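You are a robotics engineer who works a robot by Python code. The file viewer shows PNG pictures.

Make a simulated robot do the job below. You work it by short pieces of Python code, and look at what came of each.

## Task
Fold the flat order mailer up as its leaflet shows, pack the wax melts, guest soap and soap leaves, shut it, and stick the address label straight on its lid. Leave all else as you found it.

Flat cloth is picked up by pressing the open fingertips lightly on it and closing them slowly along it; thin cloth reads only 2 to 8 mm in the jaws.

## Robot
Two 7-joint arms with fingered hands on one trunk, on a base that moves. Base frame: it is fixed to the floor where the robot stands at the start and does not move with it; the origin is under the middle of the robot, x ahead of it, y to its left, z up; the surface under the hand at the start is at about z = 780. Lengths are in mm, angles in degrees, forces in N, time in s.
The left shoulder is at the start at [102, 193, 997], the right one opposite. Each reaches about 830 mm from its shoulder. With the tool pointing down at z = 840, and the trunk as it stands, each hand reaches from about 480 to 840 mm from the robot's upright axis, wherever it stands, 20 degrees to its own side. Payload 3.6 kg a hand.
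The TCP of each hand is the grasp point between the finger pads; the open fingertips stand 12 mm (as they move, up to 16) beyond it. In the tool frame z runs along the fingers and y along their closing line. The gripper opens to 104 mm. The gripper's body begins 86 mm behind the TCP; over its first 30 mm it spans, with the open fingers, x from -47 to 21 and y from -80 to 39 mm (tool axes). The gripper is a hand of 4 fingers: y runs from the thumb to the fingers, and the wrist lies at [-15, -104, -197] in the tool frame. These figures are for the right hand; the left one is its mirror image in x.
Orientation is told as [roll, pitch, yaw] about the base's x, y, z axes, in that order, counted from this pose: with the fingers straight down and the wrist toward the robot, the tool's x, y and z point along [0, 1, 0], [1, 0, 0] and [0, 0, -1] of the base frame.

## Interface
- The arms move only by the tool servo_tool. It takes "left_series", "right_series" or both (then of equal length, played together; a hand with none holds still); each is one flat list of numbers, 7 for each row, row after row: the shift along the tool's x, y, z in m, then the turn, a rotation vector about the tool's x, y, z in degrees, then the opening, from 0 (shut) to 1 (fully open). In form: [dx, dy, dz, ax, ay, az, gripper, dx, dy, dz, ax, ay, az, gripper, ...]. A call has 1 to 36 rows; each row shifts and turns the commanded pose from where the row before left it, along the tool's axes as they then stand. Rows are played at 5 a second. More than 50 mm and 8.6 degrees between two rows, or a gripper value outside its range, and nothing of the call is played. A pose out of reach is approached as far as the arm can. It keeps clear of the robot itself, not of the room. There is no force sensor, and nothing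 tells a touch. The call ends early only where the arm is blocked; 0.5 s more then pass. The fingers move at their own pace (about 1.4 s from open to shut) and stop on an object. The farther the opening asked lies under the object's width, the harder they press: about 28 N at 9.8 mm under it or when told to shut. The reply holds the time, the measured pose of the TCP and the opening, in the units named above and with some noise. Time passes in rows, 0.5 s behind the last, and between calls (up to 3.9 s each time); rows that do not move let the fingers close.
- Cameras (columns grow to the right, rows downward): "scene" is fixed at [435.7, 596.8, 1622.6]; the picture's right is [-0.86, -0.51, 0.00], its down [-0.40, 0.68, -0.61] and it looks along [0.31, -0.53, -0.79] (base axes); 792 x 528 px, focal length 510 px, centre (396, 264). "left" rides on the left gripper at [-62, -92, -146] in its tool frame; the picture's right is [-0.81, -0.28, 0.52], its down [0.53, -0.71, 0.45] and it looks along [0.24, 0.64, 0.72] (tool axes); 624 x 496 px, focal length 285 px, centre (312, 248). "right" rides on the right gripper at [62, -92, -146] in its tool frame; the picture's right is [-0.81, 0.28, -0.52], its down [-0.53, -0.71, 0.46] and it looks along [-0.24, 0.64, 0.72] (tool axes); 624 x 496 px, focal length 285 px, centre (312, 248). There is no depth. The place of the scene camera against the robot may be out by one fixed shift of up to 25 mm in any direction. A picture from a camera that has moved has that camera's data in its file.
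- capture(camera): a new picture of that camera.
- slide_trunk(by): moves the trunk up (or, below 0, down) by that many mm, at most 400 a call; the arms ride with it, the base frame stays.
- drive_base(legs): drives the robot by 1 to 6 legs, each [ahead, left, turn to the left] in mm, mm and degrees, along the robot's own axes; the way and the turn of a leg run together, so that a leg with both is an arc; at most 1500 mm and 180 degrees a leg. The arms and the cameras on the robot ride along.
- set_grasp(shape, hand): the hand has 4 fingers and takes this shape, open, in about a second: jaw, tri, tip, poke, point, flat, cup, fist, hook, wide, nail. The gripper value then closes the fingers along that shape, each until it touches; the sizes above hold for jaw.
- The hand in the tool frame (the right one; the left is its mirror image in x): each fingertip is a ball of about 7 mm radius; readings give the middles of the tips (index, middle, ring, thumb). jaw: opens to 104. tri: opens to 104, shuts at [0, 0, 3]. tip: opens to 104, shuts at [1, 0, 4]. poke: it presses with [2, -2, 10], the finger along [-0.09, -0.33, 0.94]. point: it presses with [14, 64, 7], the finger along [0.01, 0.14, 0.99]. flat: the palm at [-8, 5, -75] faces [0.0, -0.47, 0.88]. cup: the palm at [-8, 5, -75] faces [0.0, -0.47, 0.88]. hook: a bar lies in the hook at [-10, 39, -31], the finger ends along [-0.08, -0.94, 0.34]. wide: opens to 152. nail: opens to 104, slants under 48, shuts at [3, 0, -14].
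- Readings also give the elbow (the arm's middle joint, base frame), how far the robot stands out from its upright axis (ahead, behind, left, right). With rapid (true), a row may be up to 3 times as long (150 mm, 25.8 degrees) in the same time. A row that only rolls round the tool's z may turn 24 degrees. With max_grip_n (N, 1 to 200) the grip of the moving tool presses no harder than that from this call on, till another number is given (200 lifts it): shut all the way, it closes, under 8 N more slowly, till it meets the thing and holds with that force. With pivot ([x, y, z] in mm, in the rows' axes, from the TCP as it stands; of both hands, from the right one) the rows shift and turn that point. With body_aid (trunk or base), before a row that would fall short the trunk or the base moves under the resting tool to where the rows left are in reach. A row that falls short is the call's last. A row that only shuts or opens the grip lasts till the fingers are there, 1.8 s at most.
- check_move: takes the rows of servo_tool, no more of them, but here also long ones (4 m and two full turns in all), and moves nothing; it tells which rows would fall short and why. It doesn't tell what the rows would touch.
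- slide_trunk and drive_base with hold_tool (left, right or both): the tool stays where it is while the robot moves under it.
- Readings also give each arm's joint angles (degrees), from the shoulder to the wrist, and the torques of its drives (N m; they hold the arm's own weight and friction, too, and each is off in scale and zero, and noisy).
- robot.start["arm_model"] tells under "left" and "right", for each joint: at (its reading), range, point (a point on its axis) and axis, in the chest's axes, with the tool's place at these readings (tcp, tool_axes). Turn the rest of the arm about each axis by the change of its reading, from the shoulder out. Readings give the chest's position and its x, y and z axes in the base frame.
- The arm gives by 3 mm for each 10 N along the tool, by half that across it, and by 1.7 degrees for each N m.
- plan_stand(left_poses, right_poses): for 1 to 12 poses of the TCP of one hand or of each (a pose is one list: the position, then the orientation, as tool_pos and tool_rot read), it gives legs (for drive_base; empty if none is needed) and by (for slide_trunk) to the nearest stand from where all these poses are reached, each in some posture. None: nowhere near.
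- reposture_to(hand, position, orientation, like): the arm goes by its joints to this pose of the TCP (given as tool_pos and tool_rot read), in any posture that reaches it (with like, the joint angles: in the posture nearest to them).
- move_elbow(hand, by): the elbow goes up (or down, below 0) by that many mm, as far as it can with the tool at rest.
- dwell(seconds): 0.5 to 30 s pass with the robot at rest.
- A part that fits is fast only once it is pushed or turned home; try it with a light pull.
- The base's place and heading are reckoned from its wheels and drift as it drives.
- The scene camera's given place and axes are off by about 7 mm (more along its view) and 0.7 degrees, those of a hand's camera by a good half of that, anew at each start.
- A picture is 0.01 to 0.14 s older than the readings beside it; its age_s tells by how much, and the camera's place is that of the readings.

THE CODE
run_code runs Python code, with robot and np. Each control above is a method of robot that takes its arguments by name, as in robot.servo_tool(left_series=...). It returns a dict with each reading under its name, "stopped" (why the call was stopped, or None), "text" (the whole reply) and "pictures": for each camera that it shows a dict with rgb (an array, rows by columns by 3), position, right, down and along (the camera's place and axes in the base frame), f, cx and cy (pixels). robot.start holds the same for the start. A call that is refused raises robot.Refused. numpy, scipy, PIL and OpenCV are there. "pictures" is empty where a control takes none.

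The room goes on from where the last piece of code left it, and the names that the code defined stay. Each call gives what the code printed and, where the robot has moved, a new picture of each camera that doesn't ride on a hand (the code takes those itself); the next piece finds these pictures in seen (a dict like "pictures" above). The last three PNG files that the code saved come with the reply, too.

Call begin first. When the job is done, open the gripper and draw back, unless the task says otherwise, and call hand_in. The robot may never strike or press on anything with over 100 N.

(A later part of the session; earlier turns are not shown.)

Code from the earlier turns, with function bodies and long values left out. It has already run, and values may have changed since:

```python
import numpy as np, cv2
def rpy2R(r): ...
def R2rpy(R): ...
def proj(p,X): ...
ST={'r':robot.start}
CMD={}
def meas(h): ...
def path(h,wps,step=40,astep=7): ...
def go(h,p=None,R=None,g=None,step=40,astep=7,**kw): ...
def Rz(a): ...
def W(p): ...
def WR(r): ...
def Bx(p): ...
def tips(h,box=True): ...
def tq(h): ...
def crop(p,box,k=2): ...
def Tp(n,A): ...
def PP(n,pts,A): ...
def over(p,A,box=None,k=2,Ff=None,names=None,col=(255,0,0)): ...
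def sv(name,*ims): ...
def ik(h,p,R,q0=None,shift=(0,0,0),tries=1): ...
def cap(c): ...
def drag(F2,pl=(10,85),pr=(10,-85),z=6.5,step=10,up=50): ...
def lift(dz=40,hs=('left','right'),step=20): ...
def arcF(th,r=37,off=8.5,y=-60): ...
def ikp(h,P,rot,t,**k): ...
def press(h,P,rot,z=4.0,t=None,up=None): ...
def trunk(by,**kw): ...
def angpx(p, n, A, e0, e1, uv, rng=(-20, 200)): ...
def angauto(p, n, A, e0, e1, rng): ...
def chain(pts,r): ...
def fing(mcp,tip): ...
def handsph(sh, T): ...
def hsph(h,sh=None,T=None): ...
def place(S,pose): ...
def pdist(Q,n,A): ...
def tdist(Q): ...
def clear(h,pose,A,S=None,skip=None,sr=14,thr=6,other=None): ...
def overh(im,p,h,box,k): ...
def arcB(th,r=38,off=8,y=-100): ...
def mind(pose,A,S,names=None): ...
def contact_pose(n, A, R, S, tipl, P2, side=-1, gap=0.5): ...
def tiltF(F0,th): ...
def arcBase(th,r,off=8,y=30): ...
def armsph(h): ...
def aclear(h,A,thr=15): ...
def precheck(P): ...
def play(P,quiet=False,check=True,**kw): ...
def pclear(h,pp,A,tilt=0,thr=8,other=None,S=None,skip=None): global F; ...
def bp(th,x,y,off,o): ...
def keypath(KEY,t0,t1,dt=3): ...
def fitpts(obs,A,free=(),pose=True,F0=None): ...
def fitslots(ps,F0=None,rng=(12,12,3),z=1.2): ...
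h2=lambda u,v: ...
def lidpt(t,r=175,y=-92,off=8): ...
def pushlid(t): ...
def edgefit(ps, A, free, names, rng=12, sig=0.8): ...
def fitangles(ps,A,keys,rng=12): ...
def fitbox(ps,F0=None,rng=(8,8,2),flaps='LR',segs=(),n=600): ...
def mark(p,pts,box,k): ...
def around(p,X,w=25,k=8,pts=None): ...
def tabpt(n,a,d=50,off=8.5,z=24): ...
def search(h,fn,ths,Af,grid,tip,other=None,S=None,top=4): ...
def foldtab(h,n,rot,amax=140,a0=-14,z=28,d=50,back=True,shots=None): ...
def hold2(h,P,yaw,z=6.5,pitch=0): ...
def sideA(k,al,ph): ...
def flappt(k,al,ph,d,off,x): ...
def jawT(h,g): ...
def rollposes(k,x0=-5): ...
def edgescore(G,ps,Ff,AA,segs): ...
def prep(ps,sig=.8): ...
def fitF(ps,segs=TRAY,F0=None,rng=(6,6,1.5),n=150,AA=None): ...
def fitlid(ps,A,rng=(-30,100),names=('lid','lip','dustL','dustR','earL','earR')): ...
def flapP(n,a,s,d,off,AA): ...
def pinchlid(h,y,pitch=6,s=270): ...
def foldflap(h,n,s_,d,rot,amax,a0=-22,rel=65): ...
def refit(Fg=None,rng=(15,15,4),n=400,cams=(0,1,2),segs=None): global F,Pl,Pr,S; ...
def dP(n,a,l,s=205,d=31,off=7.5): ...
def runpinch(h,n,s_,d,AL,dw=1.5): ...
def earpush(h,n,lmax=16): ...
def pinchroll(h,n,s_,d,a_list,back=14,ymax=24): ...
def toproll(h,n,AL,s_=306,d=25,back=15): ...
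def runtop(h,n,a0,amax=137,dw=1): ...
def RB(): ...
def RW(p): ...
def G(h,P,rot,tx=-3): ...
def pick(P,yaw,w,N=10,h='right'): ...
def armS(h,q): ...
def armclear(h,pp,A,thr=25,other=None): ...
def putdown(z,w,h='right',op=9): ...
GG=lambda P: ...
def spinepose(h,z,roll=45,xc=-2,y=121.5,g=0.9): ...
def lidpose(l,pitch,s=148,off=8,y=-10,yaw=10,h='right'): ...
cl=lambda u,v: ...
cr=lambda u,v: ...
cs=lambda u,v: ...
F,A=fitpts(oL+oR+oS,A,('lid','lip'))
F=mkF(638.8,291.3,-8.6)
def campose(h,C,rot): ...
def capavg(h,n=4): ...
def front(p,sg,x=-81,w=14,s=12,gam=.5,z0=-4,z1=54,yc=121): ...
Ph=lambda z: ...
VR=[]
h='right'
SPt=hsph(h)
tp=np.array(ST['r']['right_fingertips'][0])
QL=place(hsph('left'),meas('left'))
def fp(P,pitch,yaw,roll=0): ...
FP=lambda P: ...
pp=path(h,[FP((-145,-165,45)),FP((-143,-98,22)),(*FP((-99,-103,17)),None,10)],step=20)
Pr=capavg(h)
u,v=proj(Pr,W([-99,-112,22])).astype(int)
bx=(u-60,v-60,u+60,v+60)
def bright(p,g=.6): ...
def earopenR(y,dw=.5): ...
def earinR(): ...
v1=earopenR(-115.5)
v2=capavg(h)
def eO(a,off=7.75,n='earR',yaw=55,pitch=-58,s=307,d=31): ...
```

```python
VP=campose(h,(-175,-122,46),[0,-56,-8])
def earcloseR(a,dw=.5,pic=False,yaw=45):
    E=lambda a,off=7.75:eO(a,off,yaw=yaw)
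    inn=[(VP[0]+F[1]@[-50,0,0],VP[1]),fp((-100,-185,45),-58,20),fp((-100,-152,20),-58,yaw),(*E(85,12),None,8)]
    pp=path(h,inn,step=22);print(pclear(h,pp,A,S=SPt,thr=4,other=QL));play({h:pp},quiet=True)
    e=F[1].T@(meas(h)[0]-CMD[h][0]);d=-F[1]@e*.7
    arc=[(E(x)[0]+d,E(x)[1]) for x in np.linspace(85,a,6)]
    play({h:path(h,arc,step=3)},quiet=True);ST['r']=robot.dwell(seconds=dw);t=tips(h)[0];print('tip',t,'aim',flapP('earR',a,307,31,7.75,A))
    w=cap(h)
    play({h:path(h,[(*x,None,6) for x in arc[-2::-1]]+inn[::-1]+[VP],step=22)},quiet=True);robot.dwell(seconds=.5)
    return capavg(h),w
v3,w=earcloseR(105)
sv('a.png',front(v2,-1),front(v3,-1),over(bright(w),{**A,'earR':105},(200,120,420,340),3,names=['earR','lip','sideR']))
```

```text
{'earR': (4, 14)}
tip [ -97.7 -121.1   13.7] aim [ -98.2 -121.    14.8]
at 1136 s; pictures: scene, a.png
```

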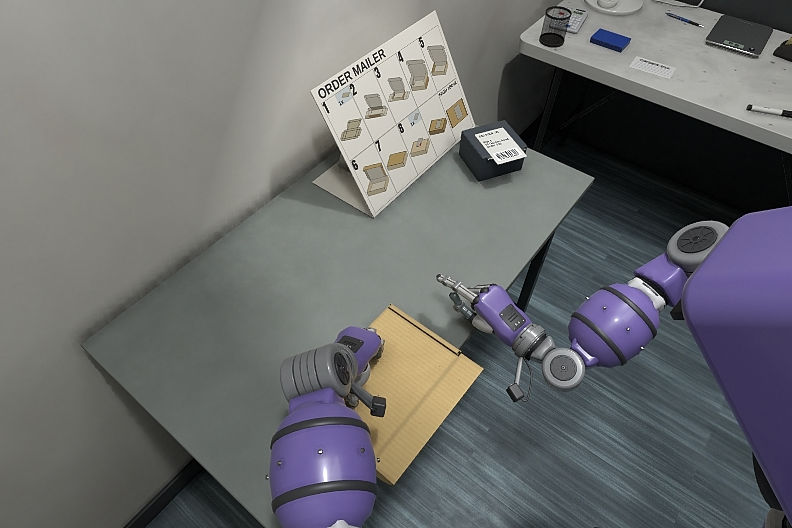

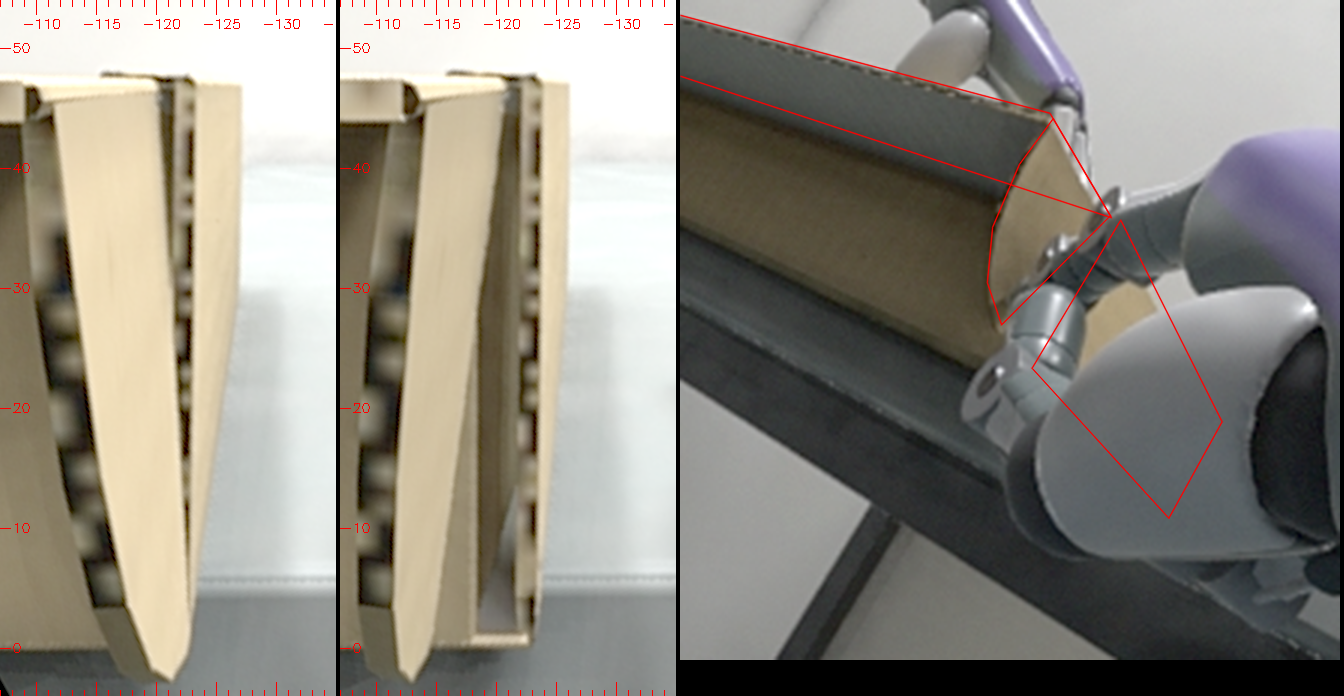

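```python
A['earR']=96;earinR();v4=earopenR(-113.4)
sv('a.png',front(v3,-1),front(v4,-1))
```

```text
tip [ -99.6 -112.8   19.4]
{}
[-174.  -127.2   45.7]
at 1147 s; pictures: scene, a.png
```

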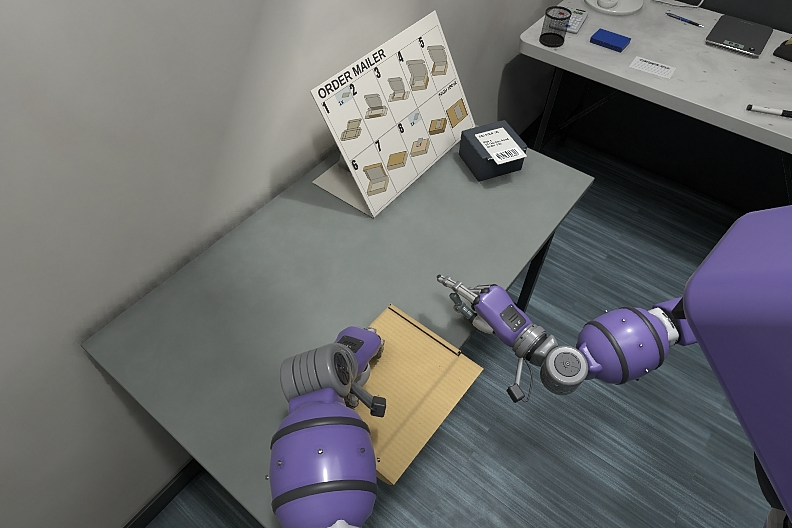

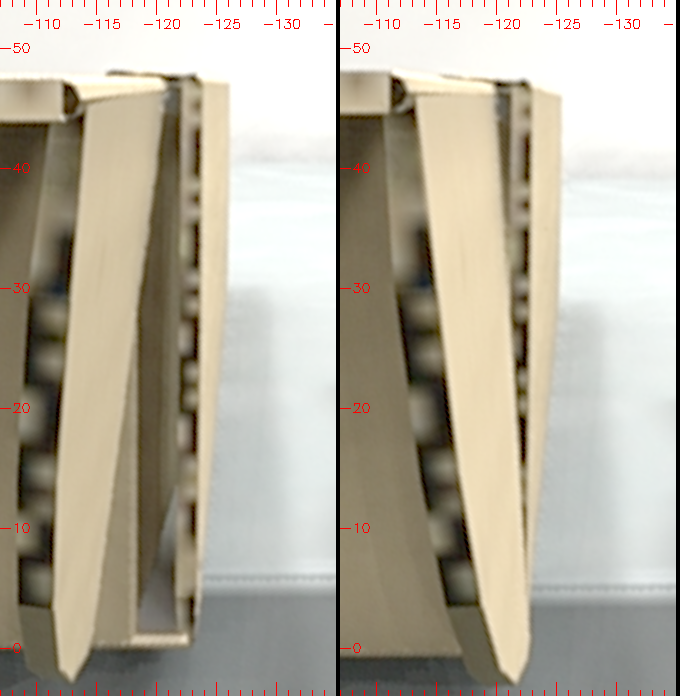

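```python
A['earR']=85.3
def nudgeR(y,yaw=45,back=True):
    E=lambda y:fp((-98.3,y,16),-58,yaw)
    inn=[(VP[0]+F[1]@[-50,0,0],VP[1]),fp((-100,-185,45),-58,20),fp((-100,-152,20),-58,yaw),(*E(-138),None,7)]
    play({h:path(h,inn,step=22)},quiet=True);e=tips(h)[0]-[-98.3,-138,16];print('e',e)
    yy=y-e[1]
    play({h:path(h,[(*E(yy-2),None,1.5),(*E(yy),None,.7)])},quiet=True);ST['r']=robot.dwell(seconds=.5);print('tip',tips(h)[0])
    w=capavg(h)
    play({h:path(h,inn[::-1]+[VP],step=22)},quiet=True);robot.dwell(seconds=.5)
    return capavg(h),w
print([flapP('earR',a,307,31,7.75,A)[1] for a in (85.3,89.5)])
v5,w=nudgeR(-129.3)
sv('a.png',front(v4,-1),front(v5,-1),over(bright(w),{**A,'earR':89.5},(250,120,400,270),4.6,names=['earR','lip','sideR']))
```

```text
[np.float64(-131.76403351537107), np.float64(-129.5202275041969)]
e [0.1 0.8 1.7]
tip [ -96.8 -128.7   18.3]
at 1157 s; pictures: scene, a.png
```

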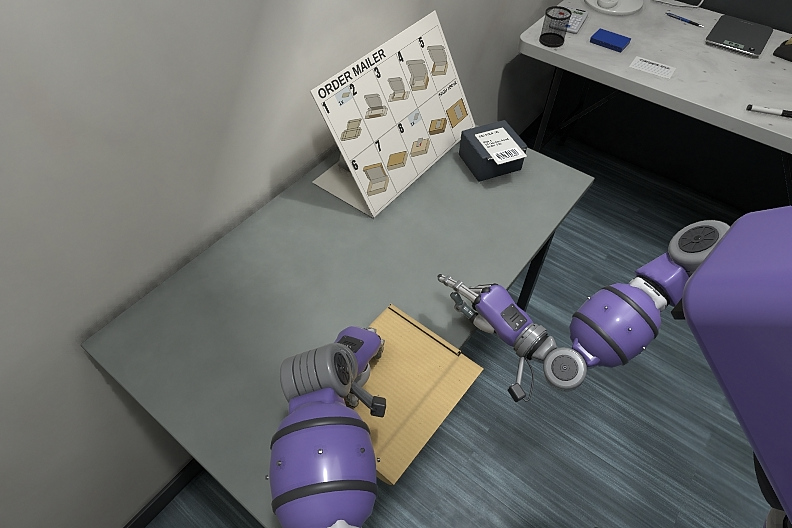

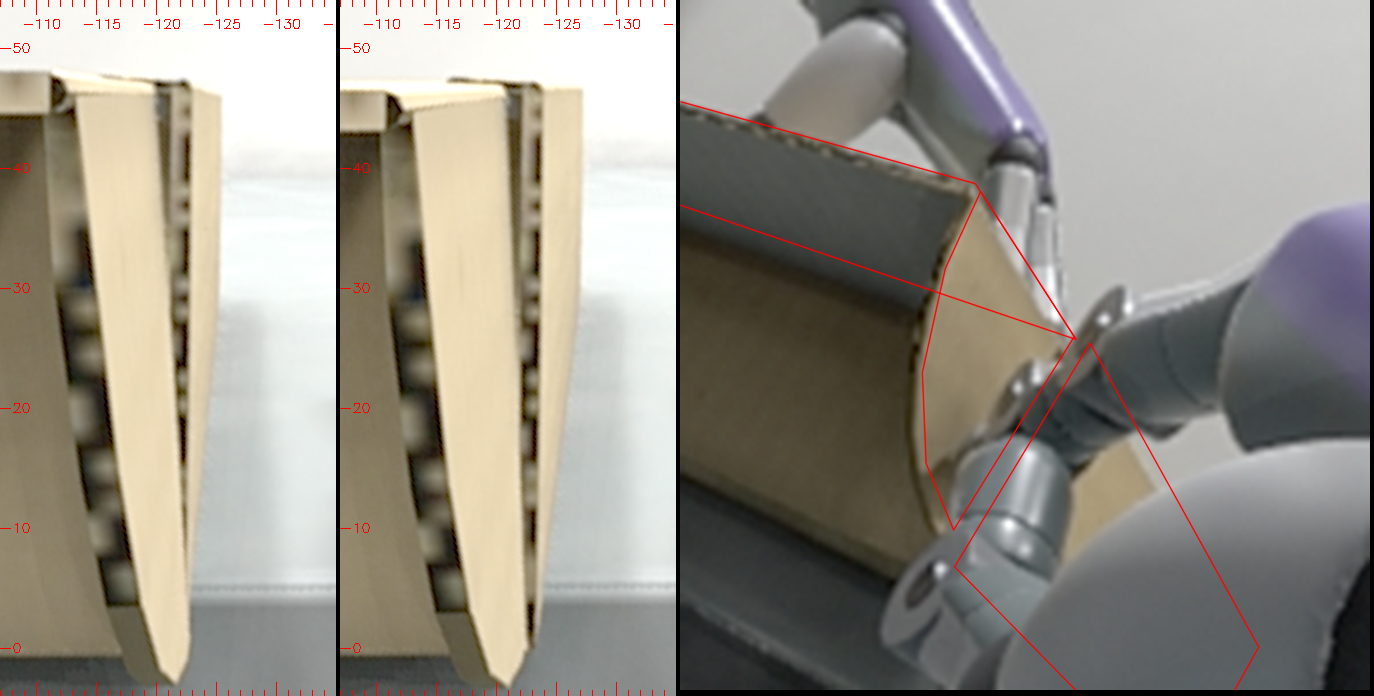

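```python
v6,w=nudgeR(-127.9)
go(h,*campose(h,(-175,-114.5,46),[0,-56,-8]),quiet=True);robot.dwell(seconds=.5);v7=capavg(h);print(Bx(v7['position']))
sv('a.png',front(v5,-1),front(v6,-1),front(v7,-1))
```

```text
e [-0.9  1.   0.5]
tip [ -97.6 -127.3   16.1]
[-174.9 -120.5   48.4]
at 1168 s; pictures: scene, a.png
```

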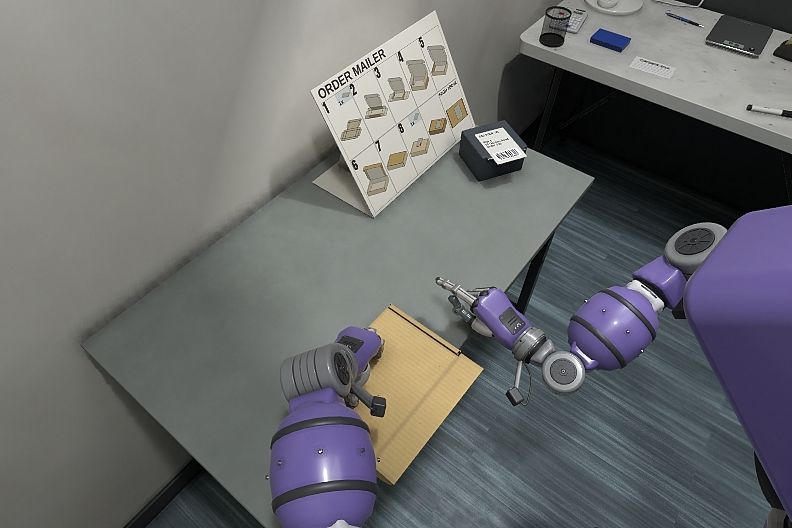

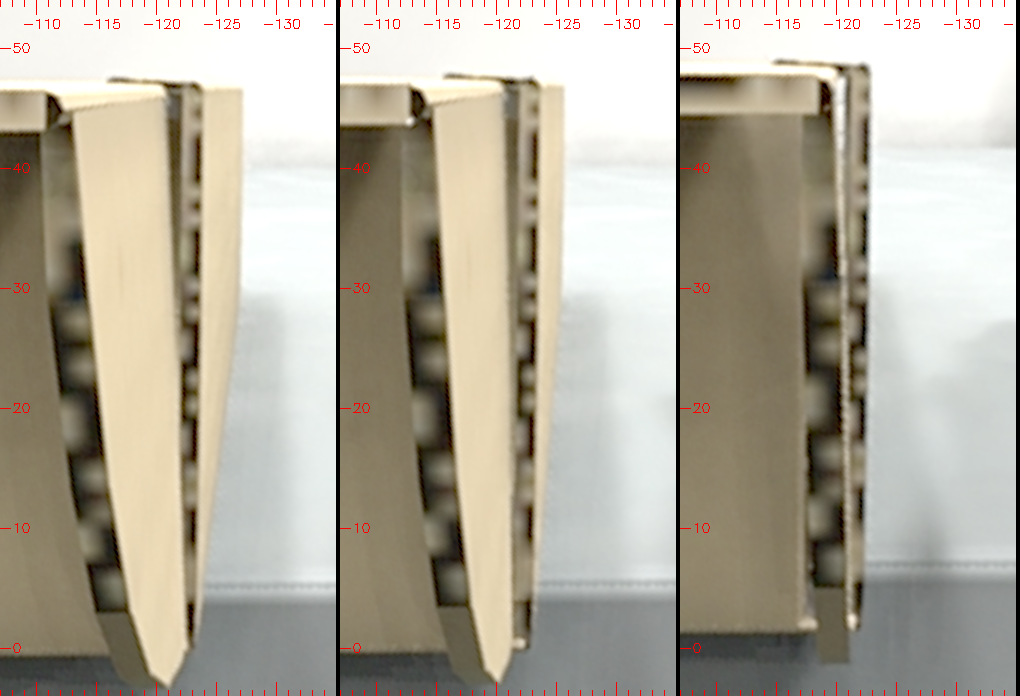

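```python
v8,w=nudgeR(-127.3)
go(h,*campose(h,(-175,-114.5,46),[0,-56,-8]),quiet=True);robot.dwell(seconds=.5);v9=capavg(h);print(Bx(v9['position']))
sv('a.png',front(v6,-1),front(v8,-1),front(v7,-1),front(v9,-1))
```

```text
e [-0.7 -1.1  0.4]
tip [ -99.8 -125.8   17.7]
[-173.3 -122.7   47.3]
at 1179 s; pictures: scene, a.png
```

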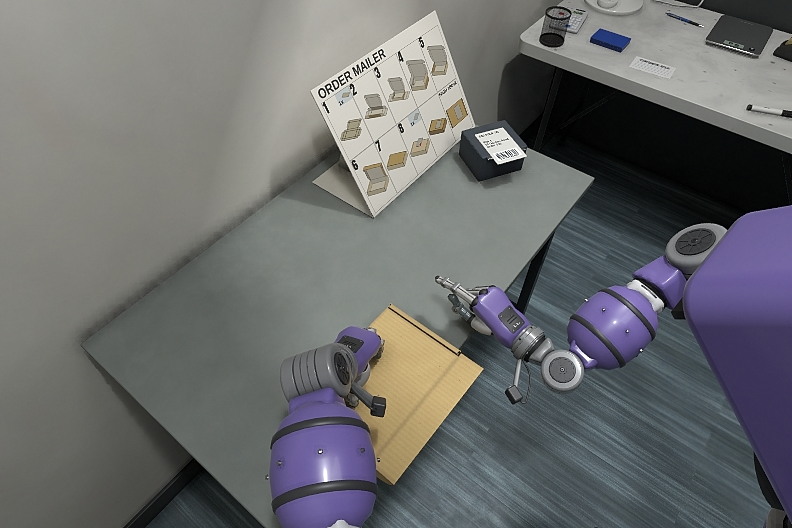

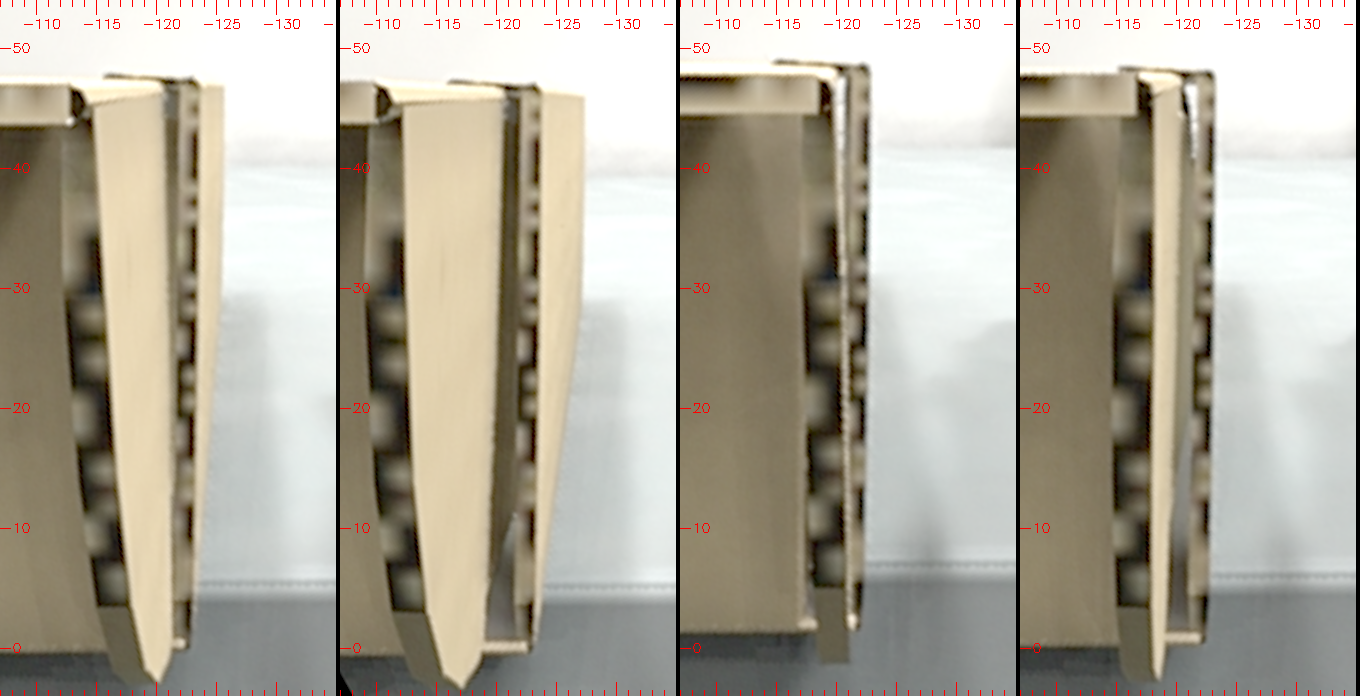

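```python
A.update(earR=90.8,earL=91.2,lip=2.)
def lipP(th,off=7.75,s=33,y=0,yaw=12):
    AA={**A,'lip':th};R,t=Tp('lip',AA);P=PP('lip',(289+s,y),AA)-R[:,2]*off
    return fp(P,-22-40*min(max(th,0),90)/90,yaw)
for th in (0,15,30,50,70,90):
    P=lipP(th);print(th,Bx(P[0]+P[1]@tp),clear(h,P,{**A,'lip':th},S=SPt,thr=12,other=QL,skip=tp,sr=12),'%d/%d'%ik(h,*P,tries=3)[1:])
pp=path(h,[(VP[0]+F[1]@[-60,0,25],VP[1]),fp((-130,-160,110),-35,0),lipP(0,40),(*lipP(0,13),None,8)],step=22)
print(pclear(h,pp,A,S=SPt,thr=8,other=QL),armclear(h,pp+[lipP(t) for t in range(0,91,10)],A,other=np.vstack([QL,armsph('left')])))
```

```text
0 [-114.5   -0.    55. ] {'lip': 12} 0/3
15 [-115.4   -0.    46.2] {} 0/6
30 [-113.9   -0.    37.5] {} 0/10
50 [-108.5   -0.    27. ] {} 0/18
70 [-99.9  -0.   19. ] {'lip': 12} 0/28
90 [-89.1  -0.   14.4] {'lip': 11} 0/39
{'lip': (6, 19)} ({}, -45)
at 1179 s; pictures: none, as the robot has not moved
```

```python
def lipP(th,off=7.75,s=33,y=0,yaw=12,p0=-22,p1=-62):
    AA={**A,'lip':th};R,t=Tp('lip',AA);P=PP('lip',(289+s,y),AA)-R[:,2]*off
    return fp(P,p0+(p1-p0)*min(max(th,0),90)/90,yaw)
q0=ST['r']['right_joint angles'];print(q0)
for sh in [(0,0,0),(-70,0,0)]:
  for yaw,p0 in [(12,-22),(25,-22),(25,-40),(35,-30)]:
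    o=[]
    for th in (0,45,90):
        q,e,m=ik(h,*lipP(th,yaw=yaw,p0=p0),shift=sh,q0=[90,30,-80,120,0,-70,100]);o.append('%d/%d %s'%(e,m,np.round(q).astype(int)))
    print(sh,yaw,p0,*o)
```

```text
[92.8, 52.8, -103.5, 114.8, -41.2, -84.6, 114.7]
(0, 0, 0) 12 -22 0/3 [ 68  36 -72 140 -10 -92  68] 0/16 [ 51  38 -73 128 -48 -70  80] 0/39 [ 51  33 -76 104 -81 -65 109]
(0, 0, 0) 25 -22 0/3 [ 67  47 -66 141   1 -72  61] 0/15 [ 56  48 -74 128 -44 -53  86] 0/39 [ 56  41 -80 104 -86 -54 122]
(0, 0, 0) 25 -40 0/9 [ 57  49 -71 134 -35 -56  78] 0/22 [ 54  46 -76 121 -64 -51 100] 0/39 [ 56  41 -80 104 -86 -54 122]
(0, 0, 0) 35 -30 0/7 [ 66  56 -69 136  -6 -47  64] 0/21 [ 56  53 -72 123 -55 -35  98] 0/35 [ 63  45 -85 102 -94 -48 137]
(-70, 0, 0) 12 -22 0/15 [ 72  33 -66 128  -2 -83  65] 0/26 [ 62  35 -73 118 -40 -66  83] 0/50 [ 60  29 -77  94 -75 -62 113]
(-70, 0, 0) 25 -22 0/16 [ 77  43 -68 128   9 -65  60] 0/26 [ 68  44 -76 117 -37 -48  88] 0/45 [ 60  35 -73  93 -86 -46 127]
(-70, 0, 0) 25 -40 0/20 [ 68  45 -73 123 -27 -51  79] 0/33 [ 70  43 -84 111 -57 -50 107] 0/45 [ 60  35 -73  93 -86 -46 127]
(-70, 0, 0) 35 -30 0/20 [ 71  49 -65 123   5 -42  55] 0/32 [ 56  44 -60 111 -44 -24  88] 0/27 [ 71  39 -85  90 -93 -44 145]
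at 1179 s; pictures: none, as the robot has not moved
```

```python
LP=lambda th,off=7.75,s=33:lipP(th,off,s,y=-5,yaw=20,p0=-44)
pp=path(h,[(VP[0]+F[1]@[-60,0,25],VP[1]),fp((-115,-160,100),-48,10),LP(0,32),(*LP(0,12),None,8)],step=22)
print(pclear(h,pp,A,S=SPt,thr=8,other=QL),armclear(h,pp+[LP(t) for t in range(0,91,10)],A,other=np.vstack([QL,armsph('left')])))
play({h:pp});robot.dwell(seconds=.5);t0=tq(h);L0=capavg('left',2);R0_=capavg(h,2)
def lipang(ps,a0,r=14): return edgefit(ps,{**A,'lip':a0},['lip'],['lip'],r)['lip']
for th in (6,12,18):
    go(h,*LP(th),step=2,quiet=True);ST['r']=robot.dwell(seconds=.5);Pl=capavg('left',2);Pr=capavg(h,2)
    print(th,tips(h)[0],Bx(LP(th)[0]+LP(th)[1]@tp),tq(h)-t0)
sv('a.png',over(bright(Pr),{**A,'lip':18},None,1.5,names=['lip','earL','earR','front']),crop(Pl,(380,60,560,220),4.5))
```

```text
{'lip': (5, 16)} ({}, 2)
right pos [482.3 280.5 796.1] rot [ -0.1 -43.8  11.5] w 96.1 err [-1.6 -0.5  0.5] aerr [-0.1  0.2  0. ] q [  90.    45.  -111.7  133.2  -42.3  -79.9  101.5]
6 [-116.7   -3.5   51.9] [-115.1   -5.    51.5] [-0.1  0.3 -0.2 -0.5  0.3 -0.2 -0.1]
12 [-114.9   -5.    49.2] [-115.4   -5.    48. ] [-1.   0.2 -1.4 -1.   0.7 -0.1 -0.1]
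18 [-114.9   -4.9   46.3] [-115.3   -5.    44.5] [-1.2 -0.1 -1.7 -1.6  0.9 -0.  -0.2]
Traceback (most recent call last):
  File "code182", line 9, in <module>
    sv('a.png',over(bright(Pr),{**A,'lip':18},None,1.5,names=['lip','earL','earR','front']),crop(Pl,(380,60,560,220),4.5))
                                                                                            ~~~~^^^^^^^^^^^^^^^^^^^^^^^^^
  File "code20", line 3, in crop
    def crop(p,box,k=2): return np.array(Image.fromarray(p['rgb']).crop(box).resize((int((box[2]-box[0])*k),int((box[3]-box[1])*k)),Image.LANCZOS))
                                         ~~~~~~~~~~~~~~~^^^^^^^^^^
TypeError: Cannot handle this data type: (1, 1, 3), <f4
at 1188 s; pictures: scene
```

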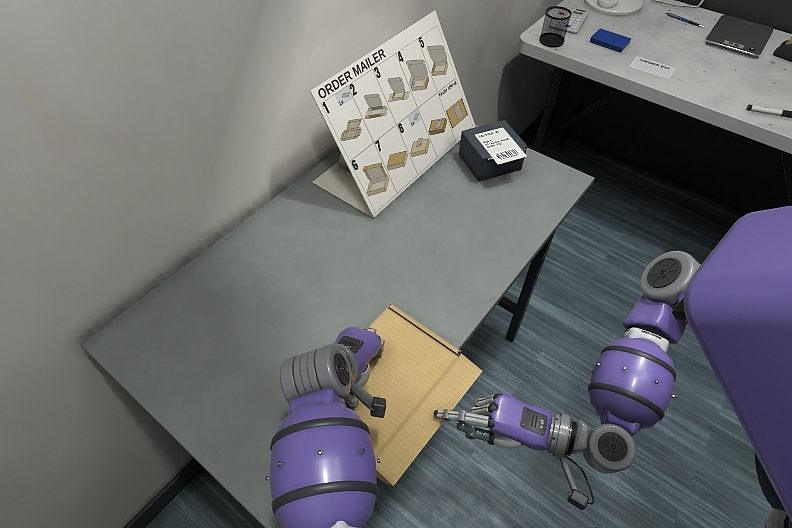

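```python
def u8(p): q=dict(p);q['rgb']=np.clip(p['rgb'],0,255).astype(np.uint8);return q
def pix(p,P,w=40,k=8,g=.6):
    u,v=proj(p,W(P)).astype(int);return crop(bright(p,g),(u-w,v-w,u+w,v+w),k)
print(proj(Pr,W([-85,121,20])),proj(Pr,W([-85,-121,20])))
sv('a.png',over(bright(Pr),{**A,'lip':15},None,1.5,names=['lip','earL','earR','front']),crop(bright(R0_),(0,0,624,496),1.5))
sv('b.png',pix(R0_,[-90,121,25]),pix(Pr,[-90,121,25]),pix(Pl,[-90,-121,45],35,8,1))
```

```text
[188.  171.5] [418.8 327.4]
at 1188 s; pictures: a.png, b.png
```

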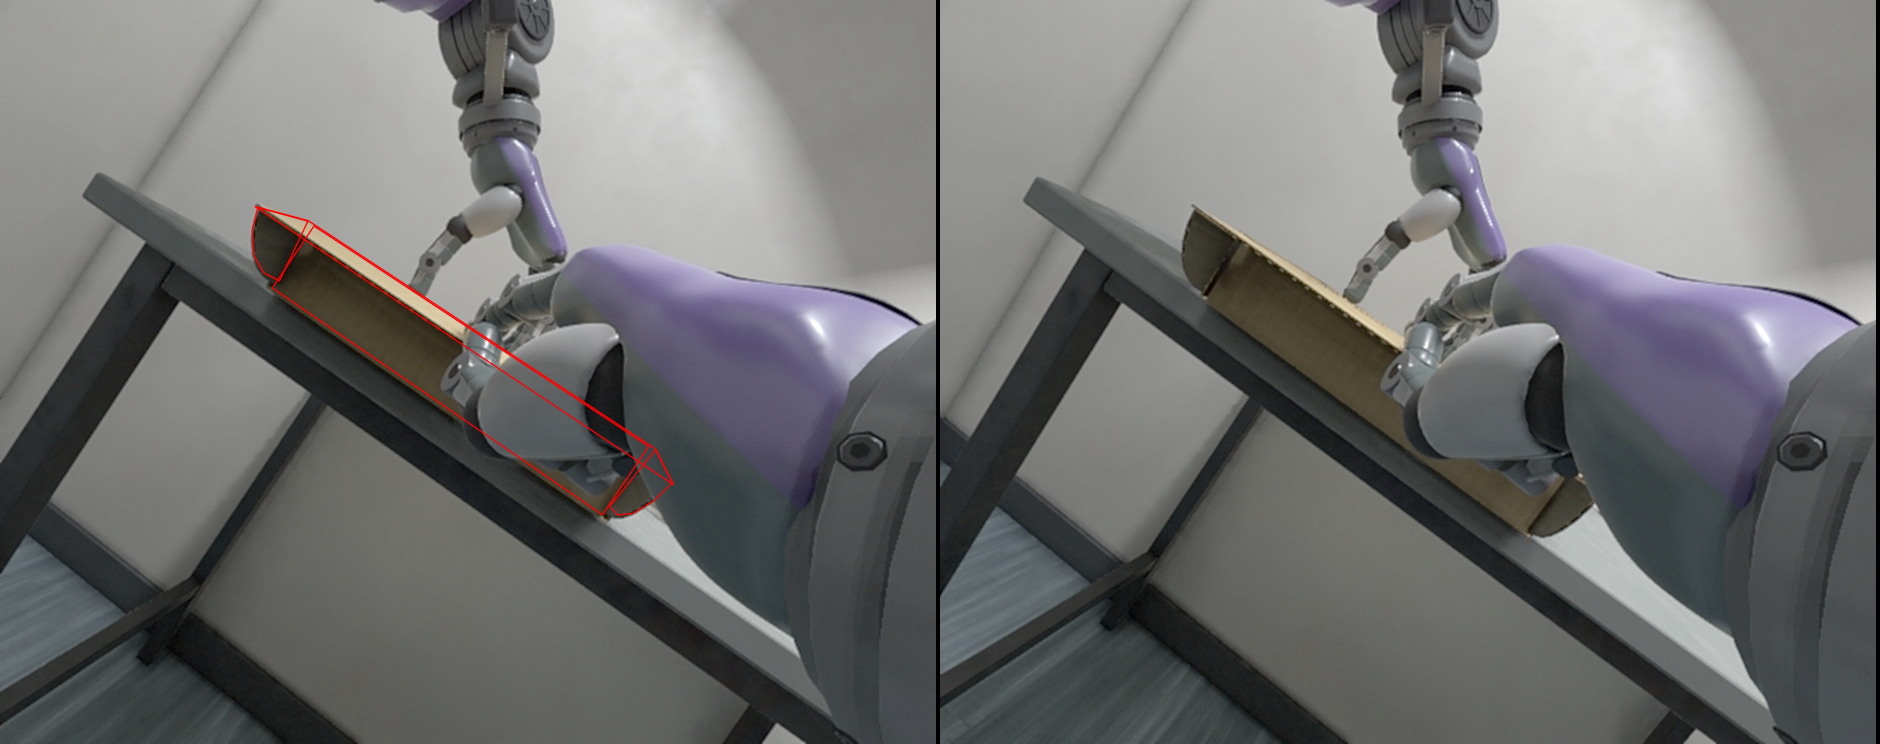

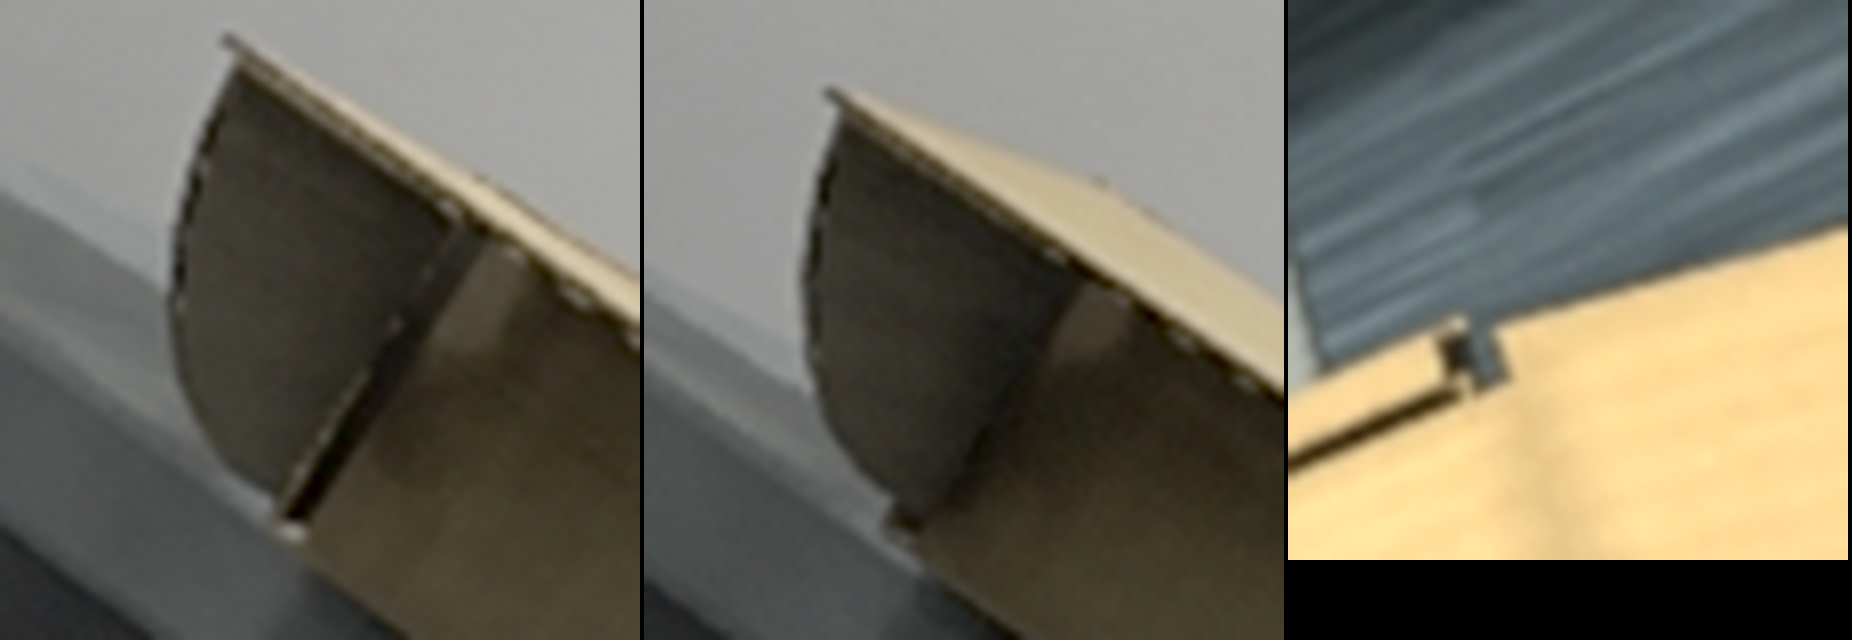

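```python
for th in (26,34,42):
    go(h,*LP(th),step=2,astep=2,quiet=True);ST['r']=robot.dwell(seconds=.5)
    print(th,tips(h)[0],Bx(LP(th)[0]+LP(th)[1]@tp),tq(h)-t0)
Pl=capavg('left',2);Pr=capavg(h,2);S=cap('scene');a=lipang([u8(Pr),S],38);print(a)
sv('a.png',over(bright(Pr),{**A,'lip':a},None,1.5,names=['lip','earL','earR','front']),over(u8(Pl),{**A,'lip':a},None,1.5,names=['lip','lid']))
sv('b.png',pix(Pr,[-90,121,25],35,8),pix(Pr,[-90,-121,20],35,8),pix(Pl,[-90,-121,45],35,8,1))
```

```text
26 [-114.7   -4.8   44.7] [-114.5   -5.    39.8] [-1.6  1.7 -2.9 -2.9  1.7 -0.2 -0.2]
34 [-114.4   -6.    45.3] [-113.1   -5.    35.3] [-2.8  0.7 -3.6 -3.6  2.5  0.5 -0.3]
42 [-113.8   -6.2   27.4] [-111.1   -5.    31. ] [-0.7  0.7 -1.3 -1.8  0.9 -0.1 -0.1]
40.0
at 1193 s; pictures: scene, a.png, b.png
```

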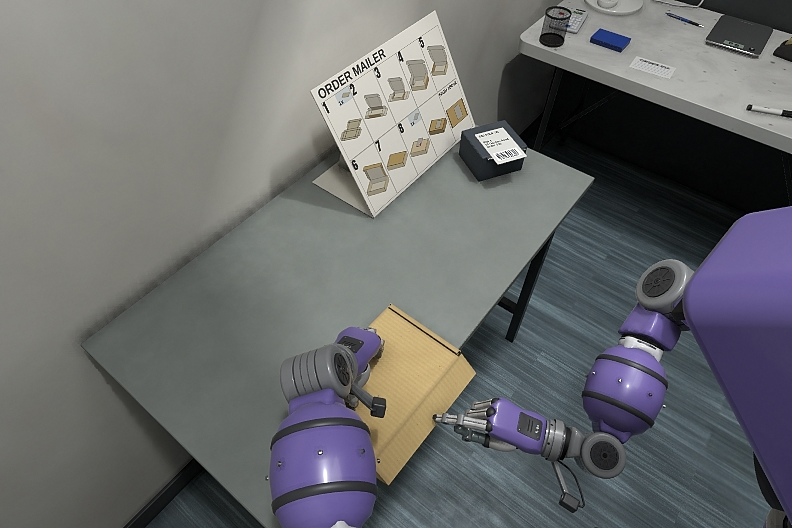

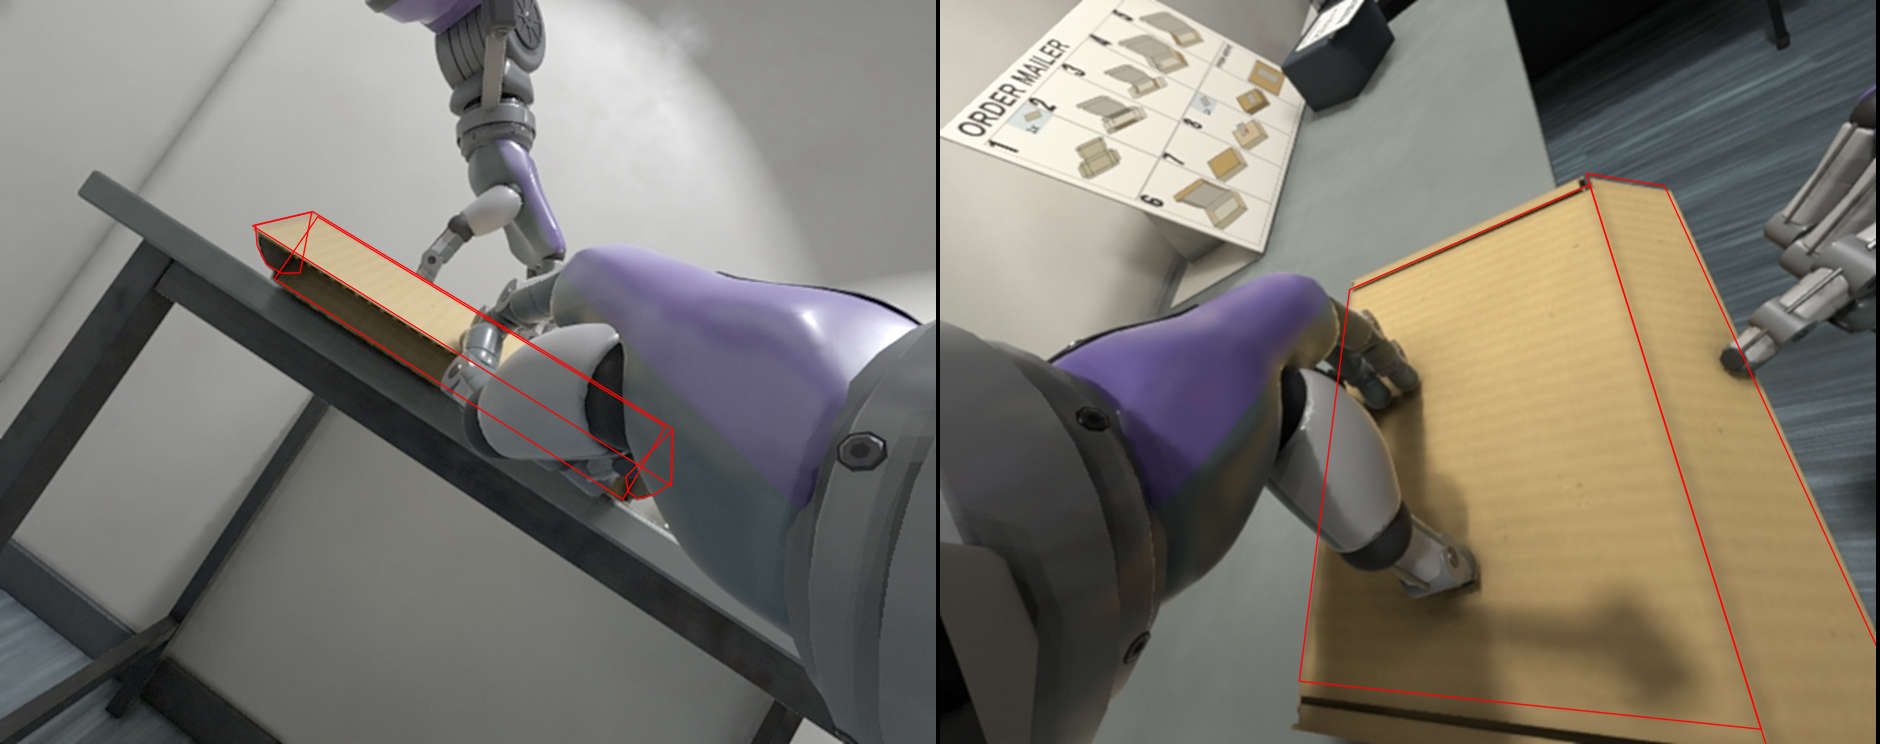

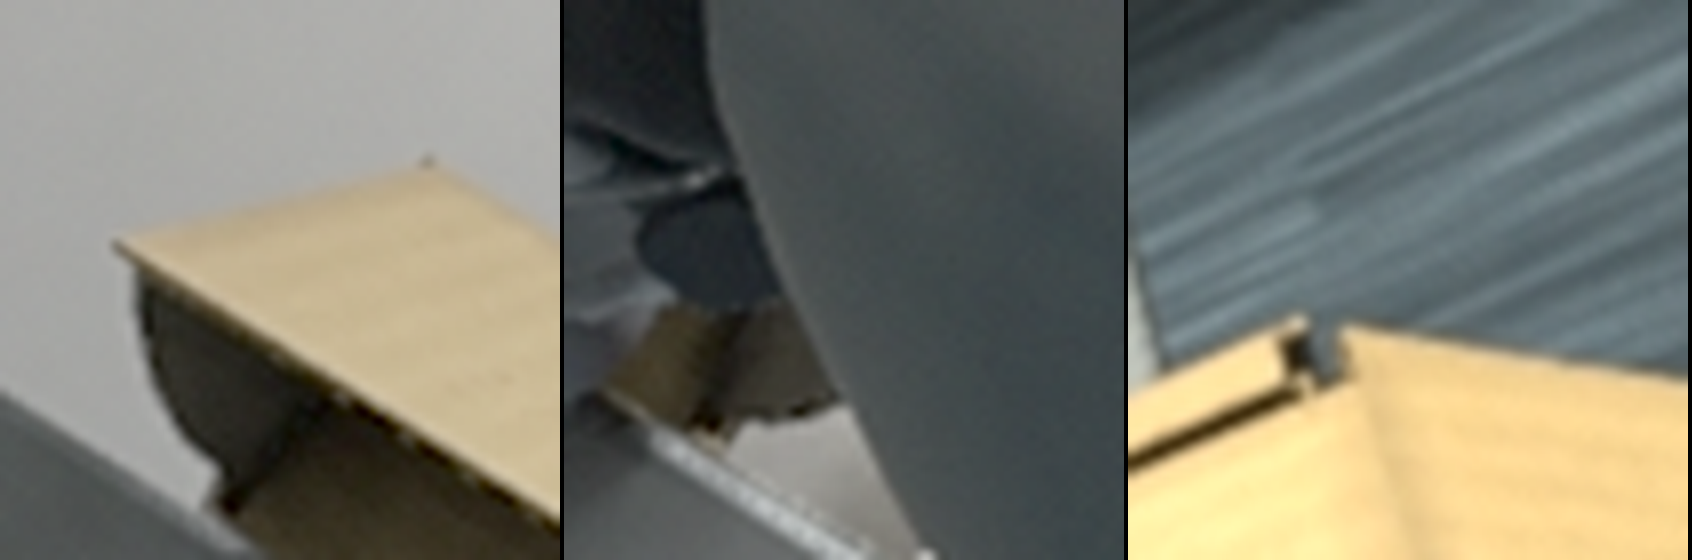

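```python
p,R=LP(42);tipw=p+R@tp
R2=R@Rz(-28);print(R2rpy(F[1].T@R2),clear(h,(tipw-R2@tp,R2),{**A,'lip':42},S=SPt,thr=12,other=QL,skip=tp,sr=12),ik(h,tipw-R2@tp,R2)[1:])
R3=R@Rz(28);print(R2rpy(F[1].T@R3),clear(h,(tipw-R3@tp,R3),{**A,'lip':42},S=SPt,thr=12,other=QL,skip=tp,sr=12),ik(h,tipw-R3@tp,R3)[1:])
def vcam(h,pose,P,like):
    p0,R0m=meas(h);q={k:like[k] for k in ('f','cx','cy')}
    M=pose[1]@R0m.T;q['position']=pose[0]+M@(like['position']-p0)
    for k in ('right','down','along'): q[k]=M@like[k]
    return np.round(proj(q,W(P))),Bx(q['position'])
for Rr in (R,R2,R3,WR(Rz(-5)@rpy2R([0,-52,0])),WR(Rz(45)@rpy2R([0,-52,0])),WR(Rz(20)@rpy2R([0,-70,0]))): print(vcam(h,(tipw-Rr@tp,Rr),[-85,-121,10],Pr))
sv('a.png',pix(Pr,[-84,-121,8],20,16),pix(Pr,[-84,121,8],20,16))
```

```text
[-31.4 -44.4  61.1] {} (np.float64(0.015895960779361208), np.float64(22.18499724174616))
[ 31.4 -44.4 -21.1] {'lip': 12} (np.float64(0.020525323053363045), np.float64(26.180345863716582))
(array([427., 324.]), array([-319.5,  -37.2,   -2. ]))
(array([396., 376.]), array([-294.2, -109.1,   -3.1]))
(array([427., 267.]), array([-321. ,   33.2,   27.4]))
(array([390., 303.]), array([-313.7,   53.9,   -0.5]))
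(array([455., 338.]), array([-286.5, -122.3,   -0.5]))
(array([435., 320.]), array([-301. ,  -30.4,  -62.9]))
at 1193 s; pictures: a.png
```

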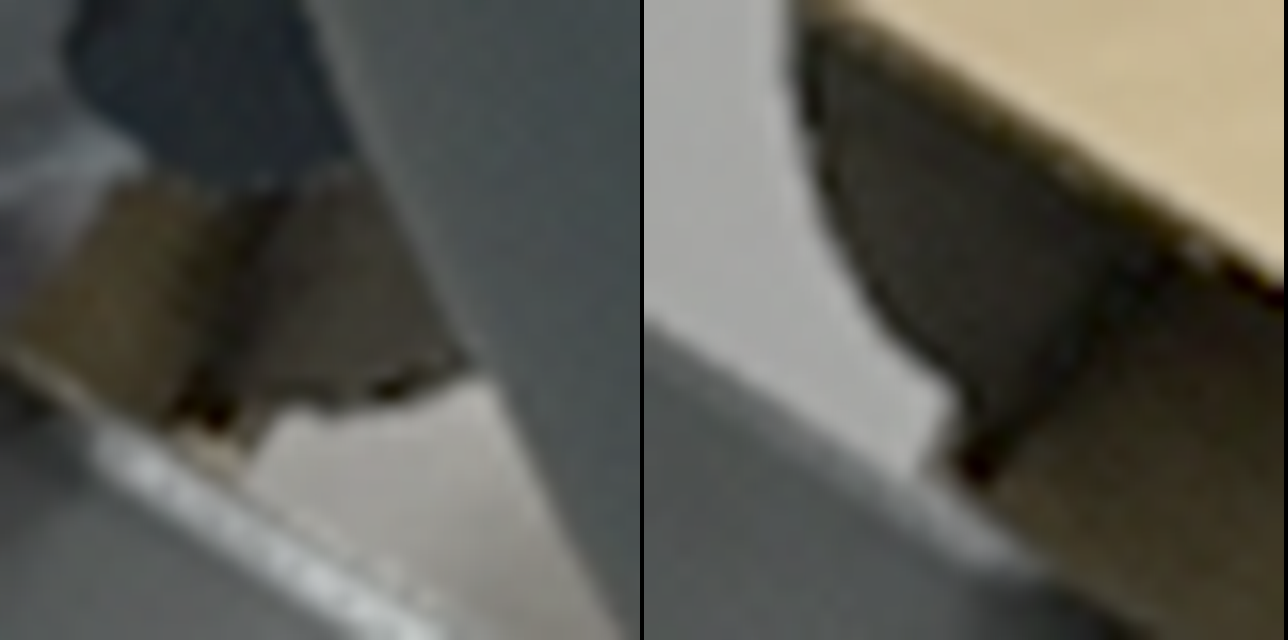

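```python
for th in (52,62,72,80,86,90):
    go(h,*LP(th),step=2.5,astep=2.5,quiet=True);ST['r']=robot.dwell(seconds=.5)
    t=tips(h)[0];c=Bx(LP(th)[0]+LP(th)[1]@tp);print(th,t,np.round(t-c,1),tq(h)-t0)
    if np.linalg.norm(t-c)>8: break
Pl=capavg('left',2);Pr=capavg(h,2);S=cap('scene');print(tips('left'))
sv('a.png',over(bright(Pr),{**A,'lip':90},None,1.5,names=['lip','front']),over(u8(Pl),{**A,'lip':90},None,1.5,names=['lip','lid']))
```

```text
52 [-110.6   -4.8   29.1] [-2.8  0.2  3. ] [ 0.6 -0.2  0.3 -2.2  0.6 -0.5 -0.1]
62 [-107.9   -5.8   25.9] [-4.2 -0.8  4.1] [ 0.1  1.  -0.6 -2.7  1.2 -0.5 -0.2]
72 [-103.3   -4.7   22.4] [-4.4  0.3  4. ] [ 0.3  0.6 -0.5 -3.7  1.6 -0.3 -0.2]
80 [-98.9  -3.3  20.7] [-4.2  1.7  4.4] [ 0.3  1.2 -0.6 -3.9  1.9 -0.1 -0.1]
86 [-95.2  -3.   17.8] [-3.8  2.   2.7] [-0.2  0.9 -0.6 -3.9  2.  -0.1 -0.2]
90 [-93.7  -5.   16.4] [-4.7 -0.   1.9] [ 0.5  1.3 -0.7 -4.2  2.  -0.4 -0.1]
[[ 26.3 -20.9  56.5]
 [ 41.6 -14.7  56.9]
 [ 57.  -10.3  60.2]
 [  0.5  68.9  56.4]]
at 1203 s; pictures: scene, a.png
```

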